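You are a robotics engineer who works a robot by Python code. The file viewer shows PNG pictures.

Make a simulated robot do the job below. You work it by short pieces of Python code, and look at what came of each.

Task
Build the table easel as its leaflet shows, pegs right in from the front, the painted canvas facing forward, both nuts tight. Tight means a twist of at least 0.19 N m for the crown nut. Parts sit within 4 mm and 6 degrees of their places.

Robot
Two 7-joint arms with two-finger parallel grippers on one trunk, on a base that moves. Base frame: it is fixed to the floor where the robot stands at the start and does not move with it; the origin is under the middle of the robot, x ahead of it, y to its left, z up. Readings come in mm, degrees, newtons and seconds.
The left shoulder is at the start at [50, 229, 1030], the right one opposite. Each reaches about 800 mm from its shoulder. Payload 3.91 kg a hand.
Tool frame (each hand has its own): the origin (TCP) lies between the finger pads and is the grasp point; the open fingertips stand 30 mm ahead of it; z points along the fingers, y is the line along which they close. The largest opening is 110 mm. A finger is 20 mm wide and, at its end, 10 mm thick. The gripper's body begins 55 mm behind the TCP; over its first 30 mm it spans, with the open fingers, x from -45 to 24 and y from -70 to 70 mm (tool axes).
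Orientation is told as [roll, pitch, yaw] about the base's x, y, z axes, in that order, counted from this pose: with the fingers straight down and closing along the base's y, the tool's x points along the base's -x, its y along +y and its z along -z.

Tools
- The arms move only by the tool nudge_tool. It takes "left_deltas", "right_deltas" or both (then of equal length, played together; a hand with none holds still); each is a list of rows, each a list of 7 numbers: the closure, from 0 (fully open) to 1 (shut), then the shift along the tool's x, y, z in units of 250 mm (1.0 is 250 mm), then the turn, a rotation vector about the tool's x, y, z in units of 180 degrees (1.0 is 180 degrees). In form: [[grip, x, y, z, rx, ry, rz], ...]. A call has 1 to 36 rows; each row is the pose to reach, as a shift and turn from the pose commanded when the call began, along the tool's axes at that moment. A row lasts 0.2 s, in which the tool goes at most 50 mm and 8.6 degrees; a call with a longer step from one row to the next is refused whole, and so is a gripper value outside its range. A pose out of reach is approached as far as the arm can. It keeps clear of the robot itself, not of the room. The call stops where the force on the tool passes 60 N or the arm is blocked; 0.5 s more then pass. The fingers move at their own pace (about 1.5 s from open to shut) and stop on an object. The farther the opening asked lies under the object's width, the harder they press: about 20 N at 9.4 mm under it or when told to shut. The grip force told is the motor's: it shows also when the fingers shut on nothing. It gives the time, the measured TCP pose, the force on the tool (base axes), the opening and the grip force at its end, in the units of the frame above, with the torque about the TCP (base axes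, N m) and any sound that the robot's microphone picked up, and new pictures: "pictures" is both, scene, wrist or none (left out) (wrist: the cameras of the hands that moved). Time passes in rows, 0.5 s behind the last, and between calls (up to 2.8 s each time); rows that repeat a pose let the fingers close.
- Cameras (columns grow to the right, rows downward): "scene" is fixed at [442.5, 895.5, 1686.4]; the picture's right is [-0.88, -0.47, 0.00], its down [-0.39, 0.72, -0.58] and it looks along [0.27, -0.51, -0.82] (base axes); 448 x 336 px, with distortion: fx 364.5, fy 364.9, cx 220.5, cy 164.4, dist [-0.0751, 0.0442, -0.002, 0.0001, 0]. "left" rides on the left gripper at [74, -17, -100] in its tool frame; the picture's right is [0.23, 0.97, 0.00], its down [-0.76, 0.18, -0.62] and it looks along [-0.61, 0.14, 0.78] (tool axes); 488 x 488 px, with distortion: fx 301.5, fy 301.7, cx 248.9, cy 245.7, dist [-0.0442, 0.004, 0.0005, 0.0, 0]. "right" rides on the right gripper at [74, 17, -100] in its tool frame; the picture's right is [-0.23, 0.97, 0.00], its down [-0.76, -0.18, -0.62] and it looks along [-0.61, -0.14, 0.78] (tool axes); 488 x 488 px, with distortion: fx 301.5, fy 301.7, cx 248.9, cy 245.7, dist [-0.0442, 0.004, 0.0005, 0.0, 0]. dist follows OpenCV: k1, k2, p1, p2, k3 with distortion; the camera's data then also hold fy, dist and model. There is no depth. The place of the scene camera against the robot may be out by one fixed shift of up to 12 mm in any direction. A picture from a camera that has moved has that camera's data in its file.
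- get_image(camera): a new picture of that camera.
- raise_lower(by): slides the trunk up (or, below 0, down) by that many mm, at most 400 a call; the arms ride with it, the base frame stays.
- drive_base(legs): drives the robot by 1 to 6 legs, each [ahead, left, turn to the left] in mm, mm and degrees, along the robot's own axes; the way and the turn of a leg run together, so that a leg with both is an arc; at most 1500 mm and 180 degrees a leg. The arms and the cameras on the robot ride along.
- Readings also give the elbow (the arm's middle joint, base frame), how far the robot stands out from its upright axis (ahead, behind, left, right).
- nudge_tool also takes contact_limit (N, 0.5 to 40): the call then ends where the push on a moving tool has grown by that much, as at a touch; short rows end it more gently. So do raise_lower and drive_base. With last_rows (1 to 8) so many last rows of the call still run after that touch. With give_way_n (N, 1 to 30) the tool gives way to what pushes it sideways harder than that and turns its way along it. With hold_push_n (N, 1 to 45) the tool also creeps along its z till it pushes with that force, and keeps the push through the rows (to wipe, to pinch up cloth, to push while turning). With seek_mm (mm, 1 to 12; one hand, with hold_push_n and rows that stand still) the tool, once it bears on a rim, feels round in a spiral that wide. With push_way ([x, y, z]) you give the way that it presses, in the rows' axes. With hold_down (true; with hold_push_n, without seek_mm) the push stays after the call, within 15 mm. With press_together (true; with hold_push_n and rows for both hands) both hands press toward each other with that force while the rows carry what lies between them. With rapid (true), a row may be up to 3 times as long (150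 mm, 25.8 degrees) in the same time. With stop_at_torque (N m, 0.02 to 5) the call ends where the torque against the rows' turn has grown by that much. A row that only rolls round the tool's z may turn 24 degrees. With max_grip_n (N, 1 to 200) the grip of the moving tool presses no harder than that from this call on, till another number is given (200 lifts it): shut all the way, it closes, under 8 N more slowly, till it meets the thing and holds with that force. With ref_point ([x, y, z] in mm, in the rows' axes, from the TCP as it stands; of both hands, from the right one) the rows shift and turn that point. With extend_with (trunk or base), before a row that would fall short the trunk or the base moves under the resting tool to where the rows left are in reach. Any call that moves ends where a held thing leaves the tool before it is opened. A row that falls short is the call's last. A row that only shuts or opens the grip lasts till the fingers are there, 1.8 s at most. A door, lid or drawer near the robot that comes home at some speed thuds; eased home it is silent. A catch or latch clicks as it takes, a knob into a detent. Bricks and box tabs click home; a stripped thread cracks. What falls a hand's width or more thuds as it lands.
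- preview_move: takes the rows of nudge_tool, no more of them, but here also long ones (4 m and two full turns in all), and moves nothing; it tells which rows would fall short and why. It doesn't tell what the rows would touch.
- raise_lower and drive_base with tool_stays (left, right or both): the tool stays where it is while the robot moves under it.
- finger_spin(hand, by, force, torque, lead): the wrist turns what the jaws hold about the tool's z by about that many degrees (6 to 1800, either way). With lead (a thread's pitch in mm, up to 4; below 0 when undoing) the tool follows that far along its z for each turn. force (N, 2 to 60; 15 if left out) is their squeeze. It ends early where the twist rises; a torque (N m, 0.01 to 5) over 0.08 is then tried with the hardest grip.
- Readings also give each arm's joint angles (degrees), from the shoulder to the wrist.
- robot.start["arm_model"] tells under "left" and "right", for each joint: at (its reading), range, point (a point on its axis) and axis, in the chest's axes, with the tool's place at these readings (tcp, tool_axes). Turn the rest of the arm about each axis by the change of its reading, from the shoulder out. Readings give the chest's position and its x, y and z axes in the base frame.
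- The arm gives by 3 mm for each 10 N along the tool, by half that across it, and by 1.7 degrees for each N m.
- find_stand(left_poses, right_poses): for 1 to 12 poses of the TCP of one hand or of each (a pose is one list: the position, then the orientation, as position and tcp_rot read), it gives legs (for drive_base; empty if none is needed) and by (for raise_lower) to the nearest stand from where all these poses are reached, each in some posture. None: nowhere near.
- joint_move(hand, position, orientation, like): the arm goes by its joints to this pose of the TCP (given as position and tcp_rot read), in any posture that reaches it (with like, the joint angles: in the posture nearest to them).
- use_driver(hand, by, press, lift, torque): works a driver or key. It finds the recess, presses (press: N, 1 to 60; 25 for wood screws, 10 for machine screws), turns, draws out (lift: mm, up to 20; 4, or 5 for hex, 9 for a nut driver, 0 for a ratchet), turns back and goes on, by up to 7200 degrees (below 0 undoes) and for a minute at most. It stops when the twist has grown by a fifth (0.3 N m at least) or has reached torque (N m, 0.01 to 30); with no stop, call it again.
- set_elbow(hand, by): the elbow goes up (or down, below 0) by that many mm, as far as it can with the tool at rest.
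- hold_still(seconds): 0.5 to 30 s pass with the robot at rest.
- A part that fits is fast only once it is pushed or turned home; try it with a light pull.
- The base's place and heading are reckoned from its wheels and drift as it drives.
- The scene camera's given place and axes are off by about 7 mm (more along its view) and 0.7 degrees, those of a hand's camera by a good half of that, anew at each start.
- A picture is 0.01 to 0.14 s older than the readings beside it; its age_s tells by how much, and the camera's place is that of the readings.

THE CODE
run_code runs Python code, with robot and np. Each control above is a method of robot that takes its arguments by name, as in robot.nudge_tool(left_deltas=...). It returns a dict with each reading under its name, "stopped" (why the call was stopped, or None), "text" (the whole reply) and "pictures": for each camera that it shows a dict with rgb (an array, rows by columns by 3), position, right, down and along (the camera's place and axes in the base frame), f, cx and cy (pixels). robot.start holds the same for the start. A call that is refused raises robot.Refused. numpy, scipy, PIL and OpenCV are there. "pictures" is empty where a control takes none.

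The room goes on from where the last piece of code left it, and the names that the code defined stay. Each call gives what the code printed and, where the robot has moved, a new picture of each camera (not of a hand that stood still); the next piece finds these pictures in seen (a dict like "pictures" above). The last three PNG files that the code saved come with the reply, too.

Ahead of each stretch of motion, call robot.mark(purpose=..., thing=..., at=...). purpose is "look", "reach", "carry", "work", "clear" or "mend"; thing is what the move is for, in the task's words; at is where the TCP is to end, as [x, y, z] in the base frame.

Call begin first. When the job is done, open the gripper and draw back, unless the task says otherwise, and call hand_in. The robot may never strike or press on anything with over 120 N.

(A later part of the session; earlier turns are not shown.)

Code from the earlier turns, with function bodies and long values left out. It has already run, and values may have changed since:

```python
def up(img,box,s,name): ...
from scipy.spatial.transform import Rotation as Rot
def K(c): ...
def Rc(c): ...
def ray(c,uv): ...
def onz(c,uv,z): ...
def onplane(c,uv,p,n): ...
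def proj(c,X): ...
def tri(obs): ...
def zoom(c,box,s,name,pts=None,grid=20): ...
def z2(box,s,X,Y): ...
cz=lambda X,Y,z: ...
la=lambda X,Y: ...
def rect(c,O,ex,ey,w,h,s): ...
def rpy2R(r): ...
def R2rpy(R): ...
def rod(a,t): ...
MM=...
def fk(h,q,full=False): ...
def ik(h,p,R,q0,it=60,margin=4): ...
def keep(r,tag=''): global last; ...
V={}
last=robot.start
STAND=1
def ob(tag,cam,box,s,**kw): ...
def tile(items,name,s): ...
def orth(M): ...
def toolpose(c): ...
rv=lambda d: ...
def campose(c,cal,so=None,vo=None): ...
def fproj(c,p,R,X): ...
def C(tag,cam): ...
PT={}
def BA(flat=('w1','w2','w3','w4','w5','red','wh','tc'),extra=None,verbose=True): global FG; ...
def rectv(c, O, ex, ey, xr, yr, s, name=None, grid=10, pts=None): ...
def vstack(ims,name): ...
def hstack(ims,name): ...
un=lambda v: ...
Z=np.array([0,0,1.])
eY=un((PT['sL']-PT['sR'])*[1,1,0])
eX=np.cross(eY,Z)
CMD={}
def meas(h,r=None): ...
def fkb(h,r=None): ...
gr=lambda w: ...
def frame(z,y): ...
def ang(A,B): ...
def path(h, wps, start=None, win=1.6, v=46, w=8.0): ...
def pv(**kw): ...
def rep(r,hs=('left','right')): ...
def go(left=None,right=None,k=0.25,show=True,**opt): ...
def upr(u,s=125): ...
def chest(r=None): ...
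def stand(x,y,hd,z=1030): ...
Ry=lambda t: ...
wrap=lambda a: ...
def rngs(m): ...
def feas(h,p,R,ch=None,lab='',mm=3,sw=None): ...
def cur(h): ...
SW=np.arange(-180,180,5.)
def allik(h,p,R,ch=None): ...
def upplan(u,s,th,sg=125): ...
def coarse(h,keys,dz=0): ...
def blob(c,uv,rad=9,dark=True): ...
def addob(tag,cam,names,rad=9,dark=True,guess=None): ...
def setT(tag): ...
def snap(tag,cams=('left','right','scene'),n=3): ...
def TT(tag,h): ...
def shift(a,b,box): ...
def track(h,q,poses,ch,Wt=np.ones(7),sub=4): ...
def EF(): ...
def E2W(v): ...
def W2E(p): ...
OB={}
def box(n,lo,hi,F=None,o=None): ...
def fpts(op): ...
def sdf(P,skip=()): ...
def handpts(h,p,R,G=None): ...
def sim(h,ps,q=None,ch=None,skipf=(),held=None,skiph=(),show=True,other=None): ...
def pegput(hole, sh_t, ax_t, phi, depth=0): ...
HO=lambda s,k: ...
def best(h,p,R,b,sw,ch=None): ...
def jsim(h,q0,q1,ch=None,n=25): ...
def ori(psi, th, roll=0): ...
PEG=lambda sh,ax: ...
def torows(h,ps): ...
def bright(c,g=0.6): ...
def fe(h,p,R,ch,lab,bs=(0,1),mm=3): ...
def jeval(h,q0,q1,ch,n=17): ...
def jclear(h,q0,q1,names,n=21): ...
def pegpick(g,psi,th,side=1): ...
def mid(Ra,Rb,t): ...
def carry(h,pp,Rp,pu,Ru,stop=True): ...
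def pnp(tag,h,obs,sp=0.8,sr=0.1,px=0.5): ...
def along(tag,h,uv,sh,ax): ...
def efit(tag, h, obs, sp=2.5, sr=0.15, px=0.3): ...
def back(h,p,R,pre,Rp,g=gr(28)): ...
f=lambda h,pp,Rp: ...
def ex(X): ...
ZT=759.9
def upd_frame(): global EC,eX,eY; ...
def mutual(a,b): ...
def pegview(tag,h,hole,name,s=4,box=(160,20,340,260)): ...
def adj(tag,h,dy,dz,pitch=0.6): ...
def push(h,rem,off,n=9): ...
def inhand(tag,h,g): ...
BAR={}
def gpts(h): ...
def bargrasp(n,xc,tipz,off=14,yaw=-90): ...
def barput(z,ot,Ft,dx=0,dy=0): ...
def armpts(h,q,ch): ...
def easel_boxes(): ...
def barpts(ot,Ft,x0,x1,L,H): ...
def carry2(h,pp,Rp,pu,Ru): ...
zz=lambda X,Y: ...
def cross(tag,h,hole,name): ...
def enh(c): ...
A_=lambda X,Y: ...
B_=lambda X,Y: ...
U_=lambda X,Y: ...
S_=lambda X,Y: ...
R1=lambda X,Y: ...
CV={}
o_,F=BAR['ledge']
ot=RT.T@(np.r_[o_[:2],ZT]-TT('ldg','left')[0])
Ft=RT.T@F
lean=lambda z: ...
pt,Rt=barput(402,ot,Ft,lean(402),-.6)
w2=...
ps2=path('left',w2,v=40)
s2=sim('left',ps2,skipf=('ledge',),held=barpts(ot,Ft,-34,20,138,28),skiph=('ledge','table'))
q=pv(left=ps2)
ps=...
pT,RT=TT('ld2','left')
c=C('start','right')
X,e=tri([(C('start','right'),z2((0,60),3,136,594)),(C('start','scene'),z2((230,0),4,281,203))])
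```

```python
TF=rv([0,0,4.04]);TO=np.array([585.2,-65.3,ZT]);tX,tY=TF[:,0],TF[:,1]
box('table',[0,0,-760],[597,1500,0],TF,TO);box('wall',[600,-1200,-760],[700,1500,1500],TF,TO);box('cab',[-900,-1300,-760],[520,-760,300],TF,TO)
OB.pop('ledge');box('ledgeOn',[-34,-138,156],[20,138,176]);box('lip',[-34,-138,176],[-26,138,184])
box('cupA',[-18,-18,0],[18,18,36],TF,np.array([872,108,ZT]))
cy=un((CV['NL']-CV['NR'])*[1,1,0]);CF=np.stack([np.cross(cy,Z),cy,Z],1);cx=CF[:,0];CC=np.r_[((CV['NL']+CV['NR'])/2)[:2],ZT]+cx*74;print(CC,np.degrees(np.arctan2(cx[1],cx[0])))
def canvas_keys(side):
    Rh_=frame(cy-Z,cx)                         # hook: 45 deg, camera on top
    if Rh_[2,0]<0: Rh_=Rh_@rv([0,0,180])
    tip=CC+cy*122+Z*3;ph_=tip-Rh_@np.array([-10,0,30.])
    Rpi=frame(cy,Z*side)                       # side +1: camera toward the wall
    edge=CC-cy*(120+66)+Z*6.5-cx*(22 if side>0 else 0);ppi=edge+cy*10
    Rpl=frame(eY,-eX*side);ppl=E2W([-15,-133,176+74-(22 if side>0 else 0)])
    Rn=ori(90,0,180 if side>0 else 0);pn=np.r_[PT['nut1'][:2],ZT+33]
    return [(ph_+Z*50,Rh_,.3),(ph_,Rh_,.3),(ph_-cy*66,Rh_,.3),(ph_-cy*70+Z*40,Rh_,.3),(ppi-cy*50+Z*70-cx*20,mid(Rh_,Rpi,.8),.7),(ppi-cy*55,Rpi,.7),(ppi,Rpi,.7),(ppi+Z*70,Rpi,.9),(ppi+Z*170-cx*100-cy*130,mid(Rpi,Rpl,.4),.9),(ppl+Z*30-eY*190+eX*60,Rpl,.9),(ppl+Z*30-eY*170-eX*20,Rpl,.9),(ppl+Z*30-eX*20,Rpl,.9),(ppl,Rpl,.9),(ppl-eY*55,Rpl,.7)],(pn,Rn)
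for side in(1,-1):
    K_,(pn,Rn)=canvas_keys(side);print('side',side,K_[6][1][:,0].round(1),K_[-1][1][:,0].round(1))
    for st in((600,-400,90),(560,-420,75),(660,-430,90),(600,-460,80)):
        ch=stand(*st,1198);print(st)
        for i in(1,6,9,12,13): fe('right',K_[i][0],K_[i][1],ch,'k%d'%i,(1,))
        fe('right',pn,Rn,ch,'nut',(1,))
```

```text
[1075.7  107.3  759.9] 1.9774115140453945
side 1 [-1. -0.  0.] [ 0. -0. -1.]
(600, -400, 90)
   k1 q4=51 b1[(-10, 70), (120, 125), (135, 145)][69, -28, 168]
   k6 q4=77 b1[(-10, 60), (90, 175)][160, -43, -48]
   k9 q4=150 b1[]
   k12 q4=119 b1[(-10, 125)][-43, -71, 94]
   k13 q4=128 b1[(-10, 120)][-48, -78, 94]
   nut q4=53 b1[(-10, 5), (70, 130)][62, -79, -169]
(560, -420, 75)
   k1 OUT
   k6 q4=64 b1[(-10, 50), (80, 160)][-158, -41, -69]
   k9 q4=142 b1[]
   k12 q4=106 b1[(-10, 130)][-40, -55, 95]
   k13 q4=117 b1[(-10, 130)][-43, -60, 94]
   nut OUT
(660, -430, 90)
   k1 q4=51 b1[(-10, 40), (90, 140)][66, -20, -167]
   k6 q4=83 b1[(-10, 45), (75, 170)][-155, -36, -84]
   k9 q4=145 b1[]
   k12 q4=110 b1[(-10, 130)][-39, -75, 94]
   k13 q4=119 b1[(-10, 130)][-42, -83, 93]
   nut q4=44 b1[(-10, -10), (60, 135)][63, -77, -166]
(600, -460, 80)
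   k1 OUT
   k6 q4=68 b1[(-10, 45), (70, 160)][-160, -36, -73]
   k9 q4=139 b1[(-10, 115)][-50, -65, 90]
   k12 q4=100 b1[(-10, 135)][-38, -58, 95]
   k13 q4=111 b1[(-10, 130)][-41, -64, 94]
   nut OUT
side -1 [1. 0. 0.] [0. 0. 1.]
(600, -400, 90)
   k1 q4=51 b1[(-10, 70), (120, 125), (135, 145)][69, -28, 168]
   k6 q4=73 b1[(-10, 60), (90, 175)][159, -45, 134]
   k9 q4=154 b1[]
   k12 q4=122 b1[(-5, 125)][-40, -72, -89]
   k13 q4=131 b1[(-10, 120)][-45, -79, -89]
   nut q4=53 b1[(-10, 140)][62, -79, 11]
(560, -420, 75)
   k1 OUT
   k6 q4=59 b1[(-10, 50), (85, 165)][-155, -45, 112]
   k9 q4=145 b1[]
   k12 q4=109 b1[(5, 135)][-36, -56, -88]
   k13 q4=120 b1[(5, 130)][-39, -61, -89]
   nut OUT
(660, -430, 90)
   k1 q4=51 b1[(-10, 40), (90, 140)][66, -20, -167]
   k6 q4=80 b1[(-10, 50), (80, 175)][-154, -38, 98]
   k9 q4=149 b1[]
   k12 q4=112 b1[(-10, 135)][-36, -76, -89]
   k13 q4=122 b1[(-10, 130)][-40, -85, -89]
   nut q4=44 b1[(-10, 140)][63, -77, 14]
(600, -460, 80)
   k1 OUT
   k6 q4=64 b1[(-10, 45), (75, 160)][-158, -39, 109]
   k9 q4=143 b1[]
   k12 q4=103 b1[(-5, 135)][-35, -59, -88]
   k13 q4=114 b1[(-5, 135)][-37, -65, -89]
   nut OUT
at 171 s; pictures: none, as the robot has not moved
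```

```python
def canvas_path(side,dx=0):
    Rh_=frame(cy-Z,cx)
    if Rh_[2,0]<0: Rh_=Rh_@rv([0,0,180])
    tip=CC+cy*122+Z*3;ph_=tip-Rh_@np.array([-10,0,30.])
    Rpi=frame(cy,Z*side);ppi=CC-cy*(120+66-10)+Z*6.5-cx*dx
    Rpl=frame(eY,-eX*side);ppl=E2W([-15,-133,176+74-dx])
    yaw=lambda a,R:rv([0,0,a])@R
    Rm=mid(Rh_,Rpi,.5)
    w=[(ph_,Rh_,.3),(ph_-cy*66,Rh_),(ph_-cy*75+Z*45-cx*5,Rh_),(ppi+cy*10+Z*75-cx*25,Rm),(ppi-cy*70+Z*25-cx*dx*0,Rpi),(ppi-cy*55,Rpi),(ppi,Rpi,.9)]
    w2=[(ppi+Z*70-cx*10,Rpi),(np.array([950,-60,960.]),yaw(25,mid(Rpi,Rpl,.5))),(np.array([850,-70,ppl[2]+28]),yaw(45,Rpl)),(np.array([745,-10,ppl[2]+28]),yaw(35,Rpl)),(ppl+Z*25-eX*22,yaw(5,Rpl)),(ppl+Z*20,Rpl),(ppl,Rpl)]
    w3=[(ppl-eY*52,Rpl),(ppl-eY*25-Z*30,Rpl),(ppl-eY*70,Rpl)]
    pn=np.r_[PT['nut1'][:2],ZT+33];Rn=ori(90,0,0 if side>0 else 180)
    w4=[(np.array([830,30,1000.]),mid(Rpl,Rn,.5)),(pn+Z*100,Rn),(pn,Rn)]
    a=path('right',w,start=(ph_+Z*60,Rh_,.3));b=path('right',w2,start=a[-1]);c=path('right',w3,start=b[-1]);d=path('right',w4,start=c[-1])
    held=np.array([np.r_[Rpi.T@(cx*(x+dx)+cy*(y-10)+Z*z),0] for x in np.linspace(-74,74,9) for y in np.linspace(0,240,31) for z in(-6.5,6.5)])
    return a,b,c,d,held
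import time
t0=time.time();rows=[]
for side,dx in((1,0),(-1,22)):
    a,b,c,d,held=canvas_path(side,dx)
    print('held',min((sdf(handpts('right',p[0],p[1],held),('table','ledgeOn'))+(i,) for i,p in enumerate(b)),key=lambda t:t[0]),'hand',min((sdf(handpts('right',p[0],p[1]))+(i,) for i,p in enumerate(a+b+c+d)),key=lambda t:t[0]))
    for st in((620,-400,90,1198),(660,-420,90,1198),(660,-420,100,1198),(640,-420,90,1100)):
        ch=stand(*st)
        for br in(0,1):
          for sw in(20,45,70):
            s_=allik('right',a[0][0],a[0][1],ch);q0=s_[0][br,int(np.argmin(abs(SW-sw)))]
            if s_[1][br,int(np.argmin(abs(SW-sw)))]<2: continue
            tr=track('right',q0,(a+b+c+d)[::2],ch);lo,hi=MM['right']['rng'].T;n1=len(a+b+c)//2
            mg=[np.minimum(x-lo,hi-x) for x,e in tr];k=int(np.argmin([m.min() for m in mg[:n1]]))
            print(side,st,'b',br,sw,'err %.0f / nut %.0f'%(max(e for x,e in tr[:n1]),max(e for x,e in tr[n1:])),'mg %.0f j%d@%d'%(mg[k].min(),mg[k].argmin()+1,2*k),'min|j6| %.0f'%min(abs(x[5]) for x,e in tr),'arm',min(sdf(armpts('right',x,ch))[0] for x,e in tr))
print(len(a),len(b),len(c),len(d),time.time()-t0)
```

```text
held (0.5, 'upL', 60, 23) hand (25.5, 'wall', 132, 0)
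1 (620, -400, 90, 1198) b 0 20 err 62 / nut 107 mg 2 j1@34 min|j6| 2 arm 19.5
1 (620, -400, 90, 1198) b 0 45 err 62 / nut 107 mg 2 j1@34 min|j6| 2 arm 19.5
1 (620, -400, 90, 1198) b 0 70 err 62 / nut 107 mg 2 j1@34 min|j6| 2 arm 19.5
1 (620, -400, 90, 1198) b 1 20 err 0 / nut 0 mg 5 j4@36 min|j6| 2 arm 39.5
1 (620, -400, 90, 1198) b 1 45 err 0 / nut 0 mg 2 j7@4 min|j6| 3 arm 42.8
1 (660, -420, 90, 1198) b 0 20 err 69 / nut 355 mg 2 j7@38 min|j6| 1 arm -17.5
1 (660, -420, 90, 1198) b 0 45 err 69 / nut 356 mg 2 j7@38 min|j6| 1 arm -17.6
1 (660, -420, 90, 1198) b 0 70 err 69 / nut 355 mg 2 j7@38 min|j6| 1 arm -17.6
1 (660, -420, 90, 1198) b 1 20 err 0 / nut 0 mg 6 j7@4 min|j6| 1 arm -13.2
1 (660, -420, 90, 1198) b 1 70 err 72 / nut 188 mg 2 j7@36 min|j6| 4 arm -41.4
1 (660, -420, 100, 1198) b 0 20 err 74 / nut 191 mg 2 j1@30 min|j6| 3 arm -0.8
1 (660, -420, 100, 1198) b 0 45 err 74 / nut 191 mg 2 j5@30 min|j6| 3 arm -0.7
1 (660, -420, 100, 1198) b 0 70 err 74 / nut 191 mg 2 j5@30 min|j6| 3 arm -0.7
1 (660, -420, 100, 1198) b 1 20 err 4 / nut 7 mg 2 j4@36 min|j6| 4 arm 12.1
1 (660, -420, 100, 1198) b 1 70 err 940 / nut 209 mg 2 j2@14 min|j6| 7 arm -34.2
1 (640, -420, 90, 1100) b 0 20 err 142 / nut 475 mg 2 j1@32 min|j6| 8 arm -10.3
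1 (640, -420, 90, 1100) b 0 45 err 142 / nut 475 mg 2 j1@32 min|j6| 8 arm -10.3
1 (640, -420, 90, 1100) b 0 70 err 142 / nut 475 mg 2 j1@32 min|j6| 8 arm -20.7
1 (640, -420, 90, 1100) b 1 20 err 16 / nut 2 mg 2 j4@34 min|j6| 8 arm -20.8
1 (640, -420, 90, 1100) b 1 70 err 180 / nut 191 mg 2 j4@34 min|j6| 3 arm -23.9
held (0.5, 'upL', 60, 23) hand (25.5, 'wall', 132, 0)
-1 (620, -400, 90, 1198) b 0 20 err 11 / nut 41 mg 2 j2@42 min|j6| 15 arm 77.7
-1 (620, -400, 90, 1198) b 0 45 err 12 / nut 38 mg 2 j5@42 min|j6| 14 arm 73.7
-1 (620, -400, 90, 1198) b 0 70 err 12 / nut 38 mg 2 j5@38 min|j6| 4 arm 18.3
-1 (620, -400, 90, 1198) b 1 20 err 0 / nut 0 mg 2 j2@40 min|j6| 15 arm 77.7
-1 (620, -400, 90, 1198) b 1 45 err 0 / nut 0 mg 2 j7@6 min|j6| 15 arm 73.7
-1 (660, -420, 90, 1198) b 0 20 err 19 / nut 61 mg 2 j5@40 min|j6| 10 arm 76.0
-1 (660, -420, 90, 1198) b 0 45 err 19 / nut 61 mg 2 j2@40 min|j6| 3 arm -28.0
-1 (660, -420, 90, 1198) b 0 70 err 19 / nut 61 mg 2 j2@40 min|j6| 1 arm -14.9
-1 (660, -420, 90, 1198) b 1 20 err 32 / nut 16 mg 2 j7@42 min|j6| 14 arm 76.0
-1 (660, -420, 90, 1198) b 1 70 err 0 / nut 0 mg 3 j7@0 min|j6| 1 arm -11.3
-1 (660, -420, 100, 1198) b 0 20 err 19 / nut 51 mg 2 j5@40 min|j6| 9 arm 76.5
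-1 (660, -420, 100, 1198) b 0 45 err 19 / nut 52 mg 2 j2@40 min|j6| 9 arm 66.4
-1 (660, -420, 100, 1198) b 0 70 err 19 / nut 51 mg 2 j1@30 min|j6| 1 arm -0.8
-1 (660, -420, 100, 1198) b 1 20 err 40 / nut 40 mg 2 j7@42 min|j6| 13 arm 76.5
-1 (660, -420, 100, 1198) b 1 70 err 0 / nut 5 mg 2 j1@28 min|j6| 1 arm 0.7
-1 (640, -420, 90, 1100) b 0 20 err 33 / nut 56 mg 2 j2@40 min|j6| 29 arm 16.5
-1 (640, -420, 90, 1100) b 0 45 err 36 / nut 61 mg 2 j2@40 min|j6| 26 arm 16.3
-1 (640, -420, 90, 1100) b 0 70 err 90 / nut 1 mg 2 j3@8 min|j6| 5 arm -22.2
-1 (640, -420, 90, 1100) b 1 20 err 18 / nut 123 mg 2 j6@16 min|j6| 29 arm 75.6
-1 (640, -420, 90, 1100) b 1 70 err 11 / nut 1 mg 2 j4@34 min|j6| 15 arm -23.6
20 24 5 16 9.938723802566528
at 171 s; pictures: none, as the robot has not moved
```

```python
def canvas_path(P_):
    th,yw,ym,zm=P_['th'],P_['yw'],P_['ym'],P_['zm'];hc=np.degrees(np.arctan2(cy[1],cy[0]))
    Rh_=ori(hc,th);tip=CC+cy*122+Z*3;ph_=tip-Rh_@np.array([10,0,30.])
    Rpi=frame(cy,Z);ppi=CC-cy*(120+66-10)+Z*6.5-cx*10
    Rpl=frame(eY,-eX);ppl=E2W([-15,-133,176+74-10])
    yaw=lambda a,R:rv([0,0,a])@R
    w=[(ph_,Rh_,.3),(ph_-cy*66,Rh_),(ph_-cy*75+Z*40-cx*5,Rh_),(ppi+cy*P_['y1']+Z*P_['z1']-cx*25,mid(Rh_,Rpi,.45)),(ppi-cy*70+Z*25,Rpi),(ppi-cy*55,Rpi),(ppi,Rpi,.9)]
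    w2=[(ppi+Z*70-cx*10,Rpi),(np.array([970,P_['y2'],zm]),yaw(yw*P_['k2'],mid(Rpi,Rpl,P_['r2']))),(np.array([850,ym,ppl[2]+28]),yaw(yw,Rpl)),(np.array([735,-5,ppl[2]+28]),yaw(yw*.7,Rpl)),(ppl+Z*25-eX*25,yaw(5,Rpl)),(ppl+Z*20,Rpl),(ppl,Rpl)]
    w3=[(ppl-eY*52,Rpl),(ppl-eY*25-Z*30,Rpl),(ppl-eY*70,Rpl)]
    pn=np.r_[PT['nut1'][:2],ZT+33];Rn=ori(P_['yn'],0)
    w4=[(np.array([830,30,1000.]),mid(Rpl,Rn,.5)),(pn+Z*100,Rn),(pn,Rn)]
    a=path('right',w,start=(ph_+Z*60,Rh_,.3));b=path('right',w2,start=a[-1]);c=path('right',w3,start=b[-1]);d=path('right',w4,start=c[-1])
    held=np.array([np.r_[Rpi.T@(cx*(x+10)+cy*(y-10)+Z*z),0] for x in np.linspace(-74,74,5) for y in np.linspace(0,240,25) for z in(-6.5,6.5)])
    return a,b,c,d,held
def evalc(P_,show=False):
    a,b,c,d,held=canvas_path(P_);ch=stand(P_['x'],P_['y'],P_['hd'],1198)
    s_=allik('right',a[0][0],a[0][1],ch)
    if s_ is None: return -999,None
    i=int(np.argmin(abs(SW-P_['sw'])));ps=(a+b+c+d)[::2]+[d[-1]]
    tr=track('right',s_[0][1,i],ps,ch);lo,hi=MM['right']['rng'].T
    err=max(e for x,e in tr);mg=min(np.minimum(x-lo,hi-x).min() for x,e in tr);j6=min(-x[5] for x,e in tr)
    arm=min(sdf(armpts('right',x,ch))[0] for x,e in tr);hl=min(sdf(handpts('right',p[0],p[1],held),('table','ledgeOn','lip'))[0] for p in b[3:-6]);hd_=min(sdf(handpts('right',p[0],p[1]))[0] for p in ps)
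    if show:
        for x,e in tr: print(x.round().astype(int),end='')
    return min(mg,14)+min(j6,22)*.6+min(arm,60)*.2+min(hl,22)*.6+min(hd_,25)*.3-err,(round(err),round(mg),round(j6),arm,hl,hd_)
RG=dict(x=(560,700),y=(-470,-385),hd=(80,105),th=(30,48),yw=(35,60),ym=(-110,-40),zm=(860,1000),y1=(-20,60),z1=(60,130),y2=(-90,0),k2=(.2,.9),r2=(.3,.8),yn=(70,110),sw=(15,70))
rng=np.random.default_rng(0);Pb=dict(x=620,y=-400,hd=90,th=38,yw=45,ym=-70,zm=940,y1=10,z1=75,y2=-60,k2=.55,r2=.5,yn=90,sw=30);sb,ib=evalc(Pb);print(sb,ib)
t0=time.time();n=0
while time.time()-t0<50:
    P_={k:float(np.clip(x+(rng.normal()*(RG[k][1]-RG[k][0])*.2 if rng.random()<.4 else 0),*RG[k])) for k,x in Pb.items()};s_,i_=evalc(P_);n+=1
    if s_>sb: sb,ib,Pb=s_,i_,P_
print(n,sb,ib,{k:round(x,1) for k,x in Pb.items()});evalc(Pb,True)
```

```text
40.27365201896461 (0, 2, 17, 75.2, 13.9, 25.1)
162 50.69256041515161 (0, 5, 22, 64.4, 40.6, 25.2) {'x': 562.2, 'y': -431.9, 'hd': 86.9, 'th': 39.7, 'yw': 58.1, 'ym': -40.0, 'zm': 945.7, 'y1': -20.0, 'z1': 88.8, 'y2': -90.0, 'k2': 0.8, 'r2': 0.7, 'yn': 104.6, 'sw': 42.7}
[ 56  31 -30  24  64 -43 -35][ 44  35 -28  35  66 -40 -31][ 27  49 -25  67  64 -43 -10][  0  60 -11  85  78 -31  -1][-32  58  13  97  99 -22 -10][-39  41  27 100 113 -30 -24][-34  30  30  93 123 -38 -30][-30  23  33  86 132 -45 -32][-26  17  35  78 139 -50 -32][-15  18  32  67 139 -50 -34][-15  18  30  70 138 -47 -32][-22  20  30  86 137 -42 -26][-22  21  32  86 136 -52 -36][-21  24  32  86 134 -61 -44][-21  27  32  88 132 -69 -51][-20  31  32  91 130 -75 -57][-17  33  29  98 126 -76 -63][-10  33  23 105 122 -74 -67][ -7  29  14 116 109 -61 -64][ -6  22   0 125  78 -40 -46][ -3   5  -5 125  44 -38 -32][ -1 -15  -4 119  18 -33 -31][ -2 -18  -2 115  15 -27 -31][-10 -16  -4 121  16 -25 -32][-14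 -15  -5 125  17 -25 -32][-15 -16  -4 129  16 -30 -31][ -7 -17   3 133  11 -56 -27][  6 -13   9 133   8 -82 -24][  18   -6   12  126    8 -101  -23][  28    1   14  107    7 -108  -25][  40    7   11   80    5 -108  -28][ 54  12   7  45   1 -99 -31][ 59  12   6  21   1 -81 -32][ 65  13   6   9   0 -74 -32]
at 171 s; pictures: none, as the robot has not moved
```

```python
def evalc(P_,show=False):
    a,b,c,d,held=canvas_path(P_);ch=stand(P_['x'],P_['y'],P_['hd'],P_['z'])
    s_=allik('right',a[0][0],a[0][1],ch)
    if s_ is None: return -999,None
    i=int(np.argmin(abs(SW-P_['sw'])));ps=(a+b+c+d)[::2]+[d[-1]]
    tr=track('right',s_[0][1,i],ps,ch);lo,hi=MM['right']['rng'].T.copy();lo[1]=-12;lo[3]=12;hi[3]=147
    err=max(e for x,e in tr);mg=min(np.minimum(x-lo,hi-x).min() for x,e in tr);j6=min(-x[5] for x,e in tr)
    arm=min(sdf(armpts('right',x,ch))[0] for x,e in tr);hl=min(sdf(handpts('right',p[0],p[1],held),('table','ledgeOn','lip'))[0] for p in b[3:-6]);hd_=min(sdf(handpts('right',p[0],p[1]))[0] for p in ps)
    if show:
        for x,e in tr: print(x.round().astype(int),end='')
    return 1.5*min(mg,14)+min(j6,20)*.6+min(arm,50)*.2+min(hl,22)*.6+min(hd_,25)*.3-err,(round(err),round(mg),round(j6),arm,hl,hd_)
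RG.update(z=(1100,1280),y=(-480,-385),x=(520,700),hd=(75,110))
res=[];t0=time.time()
for z0,x0,sw0 in((1198,620,45),(1140,580,40)):
    Pc=dict(x=x0,y=-400,hd=95,th=38,yw=45,ym=-60,zm=940,y1=10,z1=85,y2=-70,k2=.55,r2=.5,yn=90,sw=sw0,z=z0);sb,ib=evalc(Pc);t1=time.time()
    while time.time()-t1<55:
        P_={k:float(np.clip(x+(rng.normal()*(RG[k][1]-RG[k][0])*.18 if rng.random()<.3 else 0),*RG[k])) for k,x in Pc.items()};s_,i_=evalc(P_)
        if s_>sb: sb,ib,Pc=s_,i_,P_
    print(sb,ib,{k:round(x,1) for k,x in Pc.items()});evalc(Pc,True);print();res.append(Pc)
```

```text
53.04387493959708 (0, 7, 31, 78.5, 22.1, 25.5) {'x': 520.0, 'y': -480.0, 'hd': 97.8, 'th': 44.3, 'yw': 55.9, 'ym': -94.3, 'zm': 906.4, 'y1': 60.0, 'z1': 75.3, 'y2': -58.2, 'k2': 0.2, 'r2': 0.7, 'yn': 110.0, 'sw': 43.5, 'z': 1109.5}
[ 57  47 -22  26  69 -48 -38][ 40  51 -18  39  74 -45 -34][ 19  64 -11  65  79 -44 -16][-12  69   9  78  94 -34  -9][-31  58  31  88 100 -33  -7][-35  45  41  93 107 -35  -9][-34  34  45  92 116 -39 -13][-33  25  50  90 124 -44 -14][-31  18  53  86 132 -48 -13][-22  20  49  78 131 -46 -15][-22  21  47  81 130 -43 -13][-29  23  48  94 128 -36  -6][-28  21  49  98 124 -38 -17][-28  21  49 103 120 -40 -27][-28  21  49 107 115 -42 -36][-28  22  50 111 115 -47 -44][-27  25  52 112 120 -57 -51][-25  30  52 114 124 -66 -55][-21  36  50 116 127 -73 -57][-18  39  38 124 115 -56 -50][-11  45  18 129  84 -31 -25][  3  30   7 131  40 -40   0][ 11  12   2 127  10 -48   5][  9   8   3 125   3 -43   5][  2   7   4 131   3 -43   5][ -2   7   5 135   3 -43   5][ -2   9   6 139   5 -49   6][  5  20  12 139  18 -70   6][ 13  29  16 133  32 -89   6][  22   37   15  123   42 -102    4][  32   42    7  102   45 -106   -4][  46   43   -6   76   42 -108  -16][  65   38  -19   39   34 -102  -31][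 65  34 -21  23  33 -89 -35][ 66  33 -21  19  32 -86 -37]
55.441142488113165 (0, 8, 20, 76.7, 26.9, 25.3) {'x': 520.0, 'y': -418.3, 'hd': 87.4, 'th': 41.1, 'yw': 37.2, 'ym': -93.5, 'zm': 923.2, 'y1': 40.1, 'z1': 82.9, 'y2': -66.6, 'k2': 0.6, 'r2': 0.8, 'yn': 104.4, 'sw': 53.0, 'z': 1179.9}
[ 57  37 -38  23  78 -43 -41][ 46  42 -36  34  80 -39 -38][ 31  58 -34  63  80 -38 -17][  9  68 -24  77  99 -26 -14][-23  68   3  87 125 -20 -27][-35  53  20  90 132 -27 -33][-34  42  26  86 139 -35 -37][-32  33  29  80 147 -43 -37][-30  27  32  74 153 -50 -35][-19  27  27  64 153 -50 -37][-20  28  26  68 152 -46 -35][-27  29  29  84 151 -39 -32][-28  28  31  87 147 -43 -42][-28  28  32  90 143 -47 -52][-28  28  33  94 138 -50 -61][-29  30  34  99 133 -51 -69][-33  30  36 111 130 -52 -72][-36  33  37 125 125 -50 -71][-30  41  19 133 106 -26 -58][-11  29  -2 133  45 -27 -12][ -1   1  -5 126  15 -35 -11][ -2  -4  -3 122   9 -30 -12][-10  -2  -4 127  10 -28 -12][-14  -2  -3 131  11 -28 -12][-15  -1  -2 135  11 -33 -11][ -7   5   3 138  15 -58  -8][  4  13   8 136  22 -81  -5][ 15  20   9 128  29 -99  -4][  25   24    5  108   31 -105   -9][  39   27   -3   82   30 -106  -16][  54   25  -12   47   25 -100  -26][ 57  22 -14  29  23 -86 -30][ 58  21 -14  24  23 -82 -31]
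at 171 s; pictures: none, as the robot has not moved
```

```python
Pc=dict(res[1]);Pc.update(x=560,y=-395,hd=90,z=1198);sb,ib=evalc(Pc);t1=time.time()
while time.time()-t1<45:
    P_={k:(x if k in('x','y','z') else float(np.clip(x+(rng.normal()*(RG[k][1]-RG[k][0])*.18 if rng.random()<.3 else 0),*RG[k]))) for k,x in Pc.items()};s_,i_=evalc(P_)
    if s_>sb: sb,ib,Pc=s_,i_,P_
print(sb,ib,{k:round(x,1) for k,x in Pc.items()});evalc(Pc,True);print()
def leg(a,b):
    d=rv([0,0,-a[2]])[:2,:2]@(np.array(b[:2])-a[:2]);t=np.radians(b[2]-a[2])
    if abs(t)<1e-6: return [d[0],d[1],0]
    M=np.array([[np.sin(t),-(1-np.cos(t))],[1-np.cos(t),np.sin(t)]])/t;v_=np.linalg.solve(M,d);return [v_[0],v_[1],b[2]-a[2]]
def legpath(a,l,n=12):
    out=[]
    for s in np.arange(1,n+1)/n:
        t=np.radians(l[2])*s;M=np.array([[np.sin(t),-(1-np.cos(t))],[1-np.cos(t),np.sin(t)]])/t if abs(t)>1e-9 else np.eye(2)
        out.append(np.r_[np.array(a[:2])+rv([0,0,a[2]])[:2,:2]@M@(np.array(l[:2])*s),a[2]+l[2]*s])
    return out
def here():
    o,A=chest();return np.array([o[0],o[1],np.degrees(np.arctan2(A[1,0],A[0,0]))])
def drivesim(sts,qs,z=None,held=None):
    z=z or chest()[0][2];a=here();legs=[];w=[];bd=[]
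    for b in sts:
        l=leg(a,b);legs.append([round(float(x),1) for x in l])
        for s in legpath(a,l):
            ch=stand(*s,z);bd.append(sdf(np.array([[s[0],s[1],400,0]]))[0])
            for h,q in qs.items():
                p,R=fk(h,q);p=ch[0]+ch[1]@p;R=ch[1]@R
                w.append(min(sdf(armpts(h,q,ch)),sdf(handpts(h,p,R)),sdf(handpts(h,p,R,fpts(60))),key=lambda t:t[0])+(h,s.round().tolist()))
        a=np.array(b,float)
    print('legs',legs,'body',min(bd),'arms',min(w,key=lambda t:t[0]));return legs
pT,RT=TT('ld2','left')
park=E2W([-150,60,300])
psl=path('left',[(pT+Z*32,RT,None,.6),(pT+Z*55-eX*85,RT),(park,RT)],start=(pT,RT,gr(70)));sl=sim('left',psl)
for sts in([(230,-260,35),(560,-395,90)],[(250,-340,45),(560,-395,90)],[(560,-395,90)]):
    drivesim(sts,dict(left=sl['q'],right=last['right_joint angles']))
```

```text
38.71543941304176 (0, -1, 16, 74.4, 26.1, 25.2) {'x': 560, 'y': -395, 'hd': 78.6, 'th': 40.5, 'yw': 39.8, 'ym': -94.0, 'zm': 1000.0, 'y1': 60.0, 'z1': 60.0, 'y2': -68.6, 'k2': 0.4, 'r2': 0.4, 'yn': 87.1, 'sw': 59.2, 'z': 1198}
[ 58  28 -49  28  76 -39 -30][ 50  33 -49  38  76 -35 -28][ 41  49 -49  65  71 -36  -7][ 27  58 -43  78  83 -26  -3][  8  62 -31  86 107 -16 -14][-14  53  -6  89 126 -21 -31][-21  41   7  86 136 -30 -38][-25  33  15  82 144 -39 -40][-26  26  20  77 151 -46 -39][-15  25  16  67 151 -47 -40][-15  25  15  71 150 -43 -38][-24  29  16  91 149 -33 -33][-30  34  18 106 144 -28 -36][-35  41  21 118 139 -24 -37][-34  40  22 121 134 -30 -46][-32  38  21 123 131 -37 -56][-30  38  20 125 127 -42 -66][-28  39  16 129 121 -43 -72][-13  47 -11 133  91 -16 -47][ -5  16 -16 129  40 -31 -20][ -3  -9 -16 120  12 -32 -20][ -5 -13 -14 116   8 -26 -21][-11 -11 -15 122   9 -24 -21][-16  -9 -16 125   9 -23 -21][-17 -10 -15 129   8 -29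 -21][-10 -13  -9 134   5 -54 -18][  2 -13  -3 134   3 -80 -15][  15  -10    2  127    2 -100  -14][  27   -5    6  108    1 -107  -15][  40   -1    7   82    0 -108  -15][  54    3    6   47   -2 -100  -15][ 58   4   6  25  -3 -83 -15][ 60   4   6  18  -3 -79 -15]
left 8 rows err 0.0 margin 20 (j4 row 7) arm (30.6, 'stL', 12, 0) hand (7.2, 'upL', 148, 0) fing (7.6, 'ledgeOn', 27, 0) held None qend [132, 19, -119, 124, 119, -60, -3]
legs [[-181.0, -423.1, 30.4], [33.9, -369.1, 55.0]] body 323.4 arms (63.3, 'wall', 5, 'right', [560.0, -395.0, 90.0])
legs [[-234.9, -492.1, 40.4], [69.6, -315.5, 45.0]] body 327.4 arms (63.3, 'wall', 5, 'right', [560.0, -395.0, 90.0])
legs [[-249.6, -683.9, 85.4]] body 296.3 arms (63.3, 'wall', 5, 'right', [560.0, -395.0, 90.0])
at 171 s; pictures: none, as the robot has not moved
```

```python
pT,RT=TT('ld2','left');CMD['left']=(pT-Z*2.3,RT)
robot.mark(purpose='clear',thing='ledge',at=E2W([-140,190,300]).tolist())
go(left=[(pT,RT,gr(70))],show=False,k=0)
psl=path('left',[(pT+Z*32,RT,None,.6),(pT+Z*55-eX*90,RT),(E2W([-125,90,280]),RT),(E2W([-125,200,280]),RT)]);sl=sim('left',psl)
legs=drivesim([(235,-290,38),(565,-392,88)],dict(left=sl['q'],right=last['right_joint angles']))
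q=pv(left=psl)
if 'every row' in q['text']:
    r=go(left=psl);v=snap('pre_drive',n=3)
    legs=drivesim([(235,-290,38),(565,-392,88)],dict(left=last['left_joint angles'],right=last['right_joint angles']))
```

```text
left 10 rows err 0.0 margin 12 (j3 row 9) arm (31.3, 'stL', 12, 0) hand (7.2, 'upL', 148, 0) fing (7.6, 'ledgeOn', 27, 0) held None qend [136, 45, -135, 130, 109, -65, -21]
legs [[-199.2, -449.2, 33.4], [60.8, -351.4, 50.0]] body 324.3 arms (54.7, 'wall', 5, 'right', [565.0, -392.0, 88.0])
10 rows: every row is in reach
t 174.4 stopped: None
left p [ 579.3  410.4 1042.9] rpy [  0.2  -0.2 -84.8] | -cmd [ 0.3 -1.   3. ] [-0.18, -0.03, -0.08] fk-cmd [ 0.2 -0.8  1.5] 
   F [-0.2, 0.3, -0.6] T [0.01, 0.02, 0.02] open 69.9 gf 0.1 q [128.3, 49.9, -124.9, 130.4, 105.9, -72.1, -18.8] elb [443.3, 663.7, 1321.1]
   left joints allow a turn about the tool's z of: [150.0, -200.0]
   chest position: [257.0, 193.3, 1194.9]
legs [[-198.8, -448.6, 33.4], [60.8, -351.4, 50.0]] body 324.5 arms (54.5, 'wall', 5, 'right', [565.0, -392.0, 88.0])
at 174 s; pictures: scene, left
```

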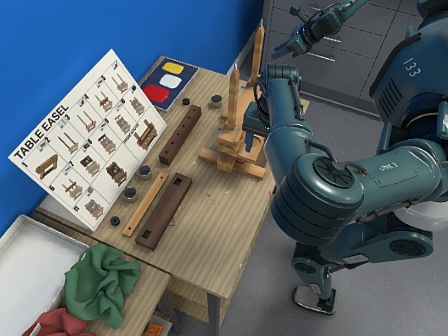

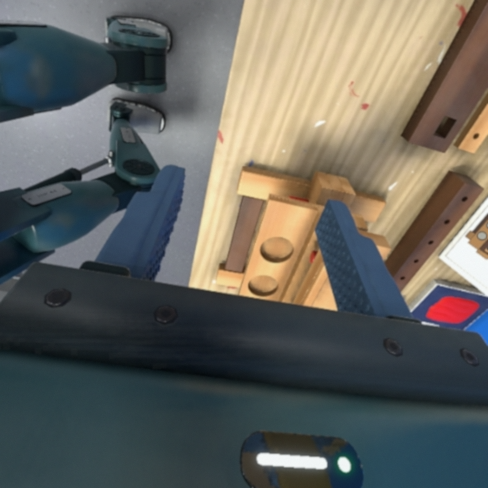

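```python
def drive(legs,st):
    global STAND
    o0,A0=chest();r=keep(robot.drive_base(legs=legs));o1,A1=chest();STAND=st
    for h in CMD: p,R=CMD[h];CMD[h]=(o1+A1@A0.T@(p-o0),A1@A0.T@R)
    rep(r);print(r['robot x, y, heading'],here())
    for h in CMD:
        p,R=meas(h);p2,R2=fkb(h);CMD[h]=((p+p2+CMD[h][0])/3,orth(R+R2+CMD[h][1]))
robot.mark(purpose='reach',thing='canvas',at=[1025,35,920])
drive(legs,2)
v=snap('s2',n=3)
c=C('s2','right');zoom(c,(0,0,488,340),2.6,'a.png',pts=proj(c,[PT[n] for n in('nut1','w1','w5','w4')]+[PT[g]-Z*35 for g in('g1','g2','g3','g4','g5','g6')]+[CV[k] for k in CV]))
```

```text
t 182.0 stopped: None
left p [ 385.4  -40.4 1042.7] rpy [ 0.2  0.1 -3.1] | -cmd [0.7 1.6 0.9] [0.0, 0.12, 0.14] fk-cmd [0.7 0.4 1. ] 
   F [0.3, -0.3, 1.2] T [0.03, 0.02, -0.03] open 69.9 gf 0.0 q [128.3, 49.7, -124.9, 130.3, 105.9, -72.2, -18.7] elb [114.0, -138.4, 1317.6]
right p [887.7  29.9 920.4] rpy [ -0.3  42.7 -93.3] | -cmd [-1.4  0.3 -0.6] [0.05, 0.11, 0.12] fk-cmd [-0.6  0.1 -0.7] 
   F [-0.2, 0.0, -0.6] T [0.0, 0.01, 0.0] open 27.9 gf 0.0 q [85.4, 75.4, -114.8, 126.9, 24.4, -50.3, -100.0] elb [1083.4, -282.2, 1178.4]
   chest position: [552.7, -392.7, 1196.2]
[550.7, -391.4, 85.9] [ 552.7 -392.7   86.1]
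at 182 s; pictures: scene, right, left, a.png
```

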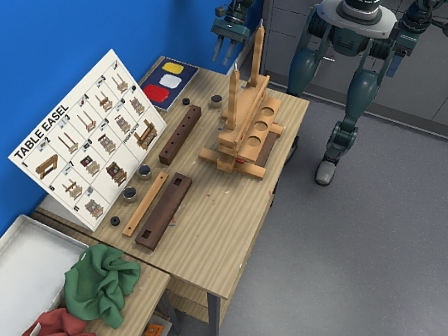

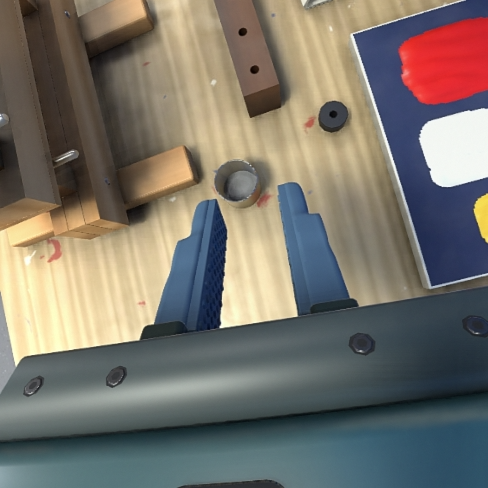

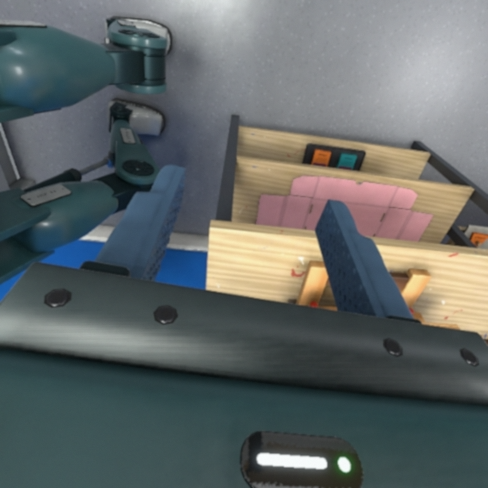

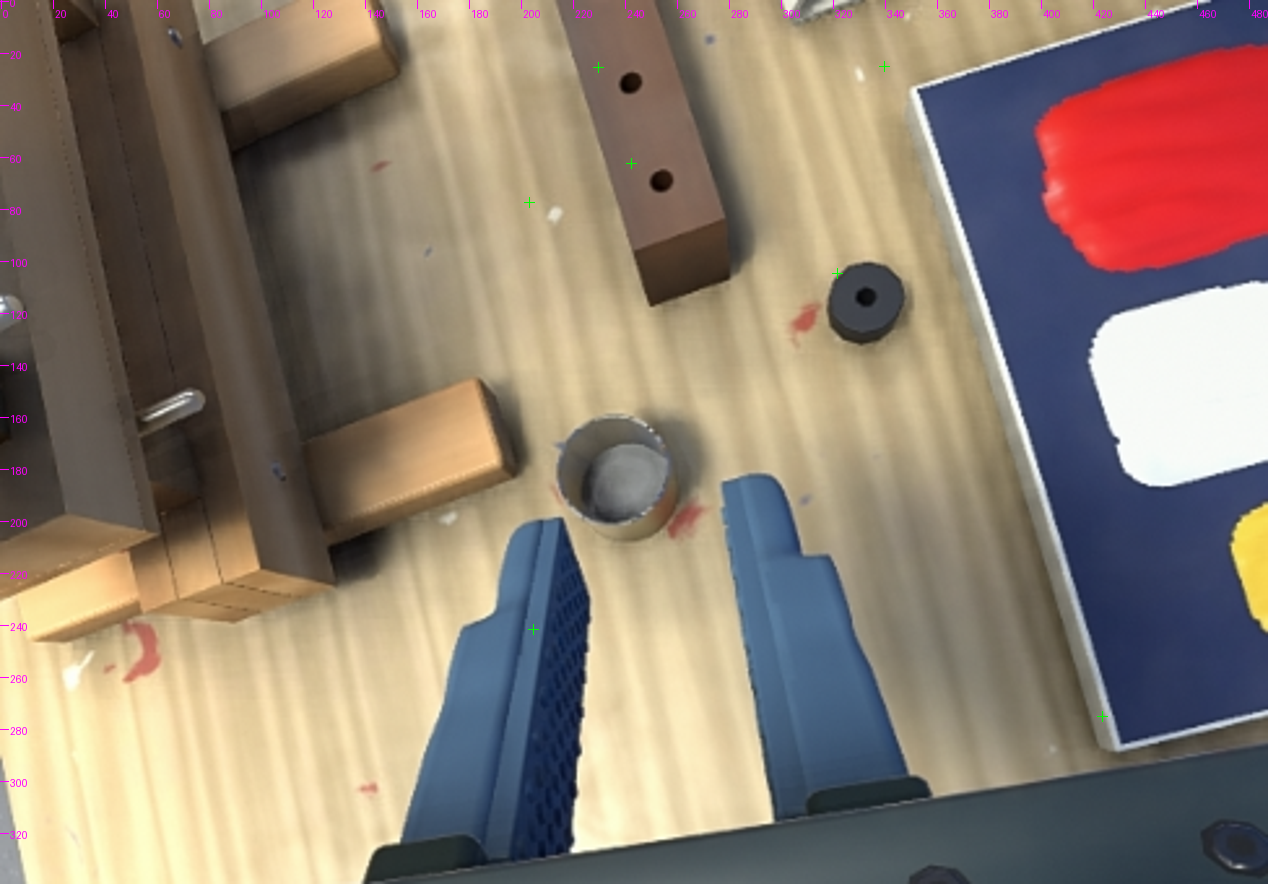

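```python
import inspect
import dis,io
def d(f):
    s=io.StringIO(); dis.dis(f,file=s); 
    out=[]
    for l in s.getvalue().splitlines():
        p=l.split()
        if '(' in l: out.append(l[l.index('('):].strip())
        elif p and any(k in l for k in ('BINARY_SUBSCR','CALL','RETURN','UNARY')): out.append([x for x in p if x.isupper() or '_' in x][0][:6])
    print(f.__name__,':',' '.join(out).replace('(','').replace(')',''))
for f in (C,TT,snap,go,path,canvas_path,evalc,sim,drive,here,leg,upd_frame): d(f); print()
print(V['s2'].keys(), V['s2']['right'].keys())
print(Pc)
```

```text
th CALL Rh_ CC cy 122 * + Z 3 * + tip, tip Rh_ np array + NULL|self 10, 0, 30.0 CALL @ - ph_ frame + NULL cy Z CALL Rpi CC cy 176 * - Z 6.5 * + cx 10 * - ppi frame + NULL eY eX UNARY_ CALL Rpl E2W + NULL -15, -133, 240 CALL ppl <code object <lambda> at 0x7f52607944e0, file "code103", line 7> yaw ph_, Rh_ 0.3 ph_ cy 66 * - Rh_ ph_ cy 75 * - Z 40 * + cx 5 * - Rh_ ppi cy P_ 'y1' BINARY * + Z P_ 'z1' BINARY * + cx 25 * - mid + NULL Rh_, Rpi 0.45 CALL ppi cy 70 * - Z 25 * + Rpi ppi cy 55 * - Rpi ppi, Rpi 0.9 w ppi Z 70 * + cx 10 * - Rpi np array + NULL|self 970 P_ 'y2' BINARY zm CALL yaw yw, P_ 'k2' BINARY * mid + NULL Rpi, Rpl P_ 'r2' BINARY CALL CALL np array + NULL|self 850 ym, ppl 2 BINARY 28 + CALL yaw yw, Rpl CALL np array + NULL|self 735 -5 ppl 2 BINARY 28 + CALL yaw yw 0.7 * Rpl CALL ppl Z 25 * + eX 25 * - yaw 5 Rpl CALL ppl Z 20 * + Rpl ppl, Rpl w2 ppl eY 52 * - Rpl ppl eY 25 * - Z 30 * - Rpl ppl eY 70 * - Rpl w3 np r_ PT 'nut1' BINARY None 2 ZT 33 + BINARY pn ori + NULL P_ 'yn' BINARY 0 CALL Rn np array + NULL|self 830, 30, 1000.0 CALL mid + NULL Rpl Rn 0.5 CALL pn Z 100 * + Rn pn Rn w4 path + NULL 'right' w, ph_ Z 60 * + Rh_ 0.3 'start', CALL_K a path + NULL 'right' w2 a -1 BINARY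 'start', CALL_K b path + NULL 'right' w3 b -1 BINARY 'start', CALL_K c path + NULL 'right' w4 c -1 BINARY 'start', CALL_K d np array + NULL|self np linspace + NULL|self -74 74 5 CALL x y z to L7 x np linspace + NULL|self 0 240 25 CALL to L6 y -6.5, 6.5 to L5 z np r_ Rpi T cx x 10 + * cy y 10 - * + Z z * + @ 0 BINARY to L4 to L3 to L2 z y x CALL held a b c d held RETURN z y x rv + NULL 0 0 a CALL R @ RETURN

evalc : ch held hi lo canvas_path + NULL P_ CALL a, b c, d held stand + NULL P_ 'x' BINARY P_ 'y' BINARY P_ 'hd' BINARY P_ 'z' BINARY CALL ch allik + NULL 'right' a 0 BINARY 0 BINARY a 0 BINARY 1 BINARY ch CALL s_ s_ to L1 -999, None int + NULL np argmin + NULL|self abs + NULL SW P_ 'sw' BINARY - CALL CALL CALL i, a b + c + d + None None 2 BINARY d -1 BINARY + ps track + NULL 'right' s_ 0 BINARY 1 i BINARY ps ch CALL tr MM 'right' BINARY 'rng' BINARY T copy + NULL|self CALL lo hi -12 lo 1 12 lo 3 147 hi 3 max + NULL <code object <genexpr> at 0x7f525f10d530, file "code104", line 8> tr CALL CALL err min + NULL hi lo <code object <genexpr> at 0x7f525f9e1140, file "code104", line 8> closure tr CALL CALL mg min + NULL <code object <genexpr> at 0x7f525f10d630, file "code104", line 8> tr CALL CALL j6 min + NULL ch <code object <genexpr> at 0x7f525efe4880, file "code104", line 9> closure tr CALL CALL arm min + NULL held <code object <genexpr> at 0x7f525efe49b0, file "code104", line 9> closure b 3 -6 CALL CALL hl min + NULL <code object <genexpr> at 0x7f525efe4ae0, file "code104", line 9> ps CALL CALL hd_ show to L4 tr to L3 x e print + NULL x round + NULL|self CALL astype + NULL|self int CALL '' 'end', CALL_K to L2 1.5 min + NULL mg 14 CALL * min + NULL j6 20 CALL 0.6 * + min + NULL arm 50 CALL 0.2 * + min + NULL hl 22 CALL 0.6 * + min + NULL hd_ 25 CALL 0.3 * + err - round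 + NULL err CALL round + NULL mg CALL round + NULL j6 CALL arm, hl hd_ RETURN RETURN .0 to L3 x, e e to L2 None INTRINSIC_STOPITERATION_ERROR RETURN .0 to L3 x, e np minimum + NULL|self x lo - hi x - CALL min + NULL|self CALL to L2 None INTRINSIC_STOPITERATION_ERROR RETURN .0 to L3 x, e x 5 BINARY UNARY_ to L2 None INTRINSIC_STOPITERATION_ERROR RETURN .0 to L3 x, e sdf + NULL armpts + NULL 'right' x ch CALL CALL 0 BINARY to L2 None INTRINSIC_STOPITERATION_ERROR RETURN .0 to L3 p sdf + NULL handpts + NULL 'right' p 0 BINARY p 1 BINARY held CALL 'table', 'ledgeOn', 'lip' CALL 0 BINARY to L2 None INTRINSIC_STOPITERATION_ERROR RETURN .0 to L3 p sdf + NULL handpts + NULL 'right' p 0 BINARY p 1 BINARY CALL CALL 0 BINARY to L2 None INTRINSIC_STOPITERATION_ERROR

sim : h ch skipf held skiph ch to L1 chest + NULL CALL ch q to L2 last h '_joint angles' + BINARY to L3 q q track + NULL h q, ps ch CALL tr MM h BINARY 'rng' BINARY T lo, hi tr x e to L6 x, e np minimum + NULL|self x, lo - hi, x - CALL to L5 mg x e int + NULL np argmin + NULL|self mg m to L10 m, m min + NULL|self CALL to L9 m CALL CALL k min + NULL ch h <code object <genexpr> at 0x7f525fbdbcc0, file "code36", line 46> closure enumerate + NULL tr CALL CALL <code object <lambda> at 0x7f525f0f4810, file "code36", line 46> 'key', CALL_K a min + NULL h <code object <genexpr> at 0x7f525fbdbdf0, file "code36", line 47> closure enumerate + NULL ps CALL CALL <code object <lambda> at 0x7f525f0f4ab0, file "code36", line 47> 'key', CALL_K b min + NULL h skipf <code object <genexpr> at 0x7f525fbcb280, file "code36", line 48> closure enumerate + NULL ps CALL CALL <code object <lambda> at 0x7f525f0f4b90, file "code36", line 48> 'key', CALL_K f held to L12 min + NULL h held skiph <code object <genexpr> at 0x7f525f9adf70, file "code36",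 line 49> closure enumerate + NULL ps CALL CALL <code object <lambda> at 0x7f525f0f4c70, file "code36", line 49> 'key', CALL_K to L13 None hd max + NULL <code object <genexpr> at 0x7f525f10c530, file "code36", line 50> tr CALL CALL err show to L14 print + NULL h len + NULL ps CALL 'rows err %.1f margin %.0f j%d row %d' err mg k BINARY min + NULL|self CALL mg k BINARY argmin + NULL|self CALL 1 + k % 'arm' a 'hand' b 'fing' f 'held' hd 'qend' tr -1 BINARY 0 BINARY round + NULL|self CALL astype + NULL|self int CALL tolist + NULL|self CALL CALL dict + NULL tr -1 BINARY 0 BINARY err mg k BINARY min + NULL|self CALL a b f hd tr 'q', 'err', 'mg', 'arm', 'hand', 'fing', 'held', 'tr' CALL_K RETURN e x m RETURN .0 to L3 i x, e sdf + NULL armpts + NULL h x ch CALL CALL i + to L2 None INTRINSIC_STOPITERATION_ERROR t 0 BINARY RETURN RETURN .0 to L3 i, p sdf + NULL handpts + NULL h p 0 BINARY p 1 BINARY CALL CALL i + to L2 None INTRINSIC_STOPITERATION_ERROR t 0 BINARY RETURN RETURN .0 to L5 i, p sdf + NULL handpts + NULL h p 0 BINARY p 1 BINARY fpts + NULL p 2 BINARY 1 bool< to L3 110 1 p 2 BINARY - * to L4 13 L4: CALL skipf CALL i + to L2 None INTRINSIC_STOPITERATION_ERROR t 0 BINARY RETURN RETURN .0 to L3 i, p sdf + NULL handpts + NULL h p 0 BINARY p 1 BINARY held CALL skiph CALL i + to L2 None INTRINSIC_STOPITERATION_ERROR t 0 BINARY RETURN RETURN .0 to L3 x, e e to L2 None INTRINSIC_STOPITERATION_ERROR

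drive : chest + NULL CALL o0, A0 keep + NULL robot drive_base + NULL|self legs 'legs', CALL_K CALL r chest + NULL CALL o1, A1 st STAND CMD to L2 h CMD h BINARY p, R o1, A1 A0 T @ p, o0 - @ + A1, A0 T @ R @ CMD h to L1 rep + NULL r CALL print + NULL r 'robot x, y, heading' BINARY here + NULL CALL CALL CMD to L4 h meas + NULL h CALL p, R fkb + NULL h CALL p2, R2 p, p2 + CMD h BINARY 0 BINARY + 3 / orth + NULL R, R2 + CMD h BINARY 1 BINARY + CALL CMD h to L3 None

here : chest + NULL CALL o, A np array + NULL|self o 0 BINARY o 1 BINARY np degrees + NULL|self np arctan2 + NULL|self A 1, 0 BINARY A 0, 0 BINARY CALL CALL CALL RETURN

leg : rv + NULL 0 0 a 2 BINARY UNARY_ CALL None 2 None 2 BINARY np array + NULL|self b None 2 CALL a None 2 - @ d np radians + NULL|self b 2 BINARY a 2 BINARY - CALL t abs + NULL t CALL 1e-06 bool< to L1 d 0 BINARY d 1 BINARY 0 RETURN np array + NULL|self np sin + NULL|self t CALL 1 np cos + NULL|self t CALL - UNARY_ 1 np cos + NULL|self t CALL - np sin + NULL|self t CALL CALL t / M np linalg solve + NULL|self M, d CALL v_, v_ 0 BINARY v_ 1 BINARY b 2 BINARY a 2 BINARY - RETURN

upd_frame : un + NULL ES 'L' BINARY ES 'R' BINARY - 1, 1, 0 * CALL eY np cross + NULL|self eY Z CALL eX ES 'L' BINARY ES 'R' BINARY + 2 / EC easel_boxes + NULL CALL None

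dict_keys(['left', 'right', 'scene']) dict_keys(['position', 'right', 'down', 'along', 'f', 'cx', 'cy', 'fy', 'dist', 'model', 'age_s', 'rgb', 'name', 'tcp', 'rot', 'stand', 'T', 'cmd'])
{'x': 560, 'y': -395, 'hd': 78.60151595684172, 'th': 40.4727357138131, 'yw': 39.77403364275627, 'ym': -93.97774821936339, 'zm': 1000.0, 'y1': 60.0, 'z1': 60.0, 'y2': -68.5610725448154, 'k2': 0.35978592559760675, 'r2': 0.3892996996466475, 'yn': 87.10690260678992, 'sw': 59.1899227251837, 'z': 1198}
at 182 s; pictures: none, as the robot has not moved
```

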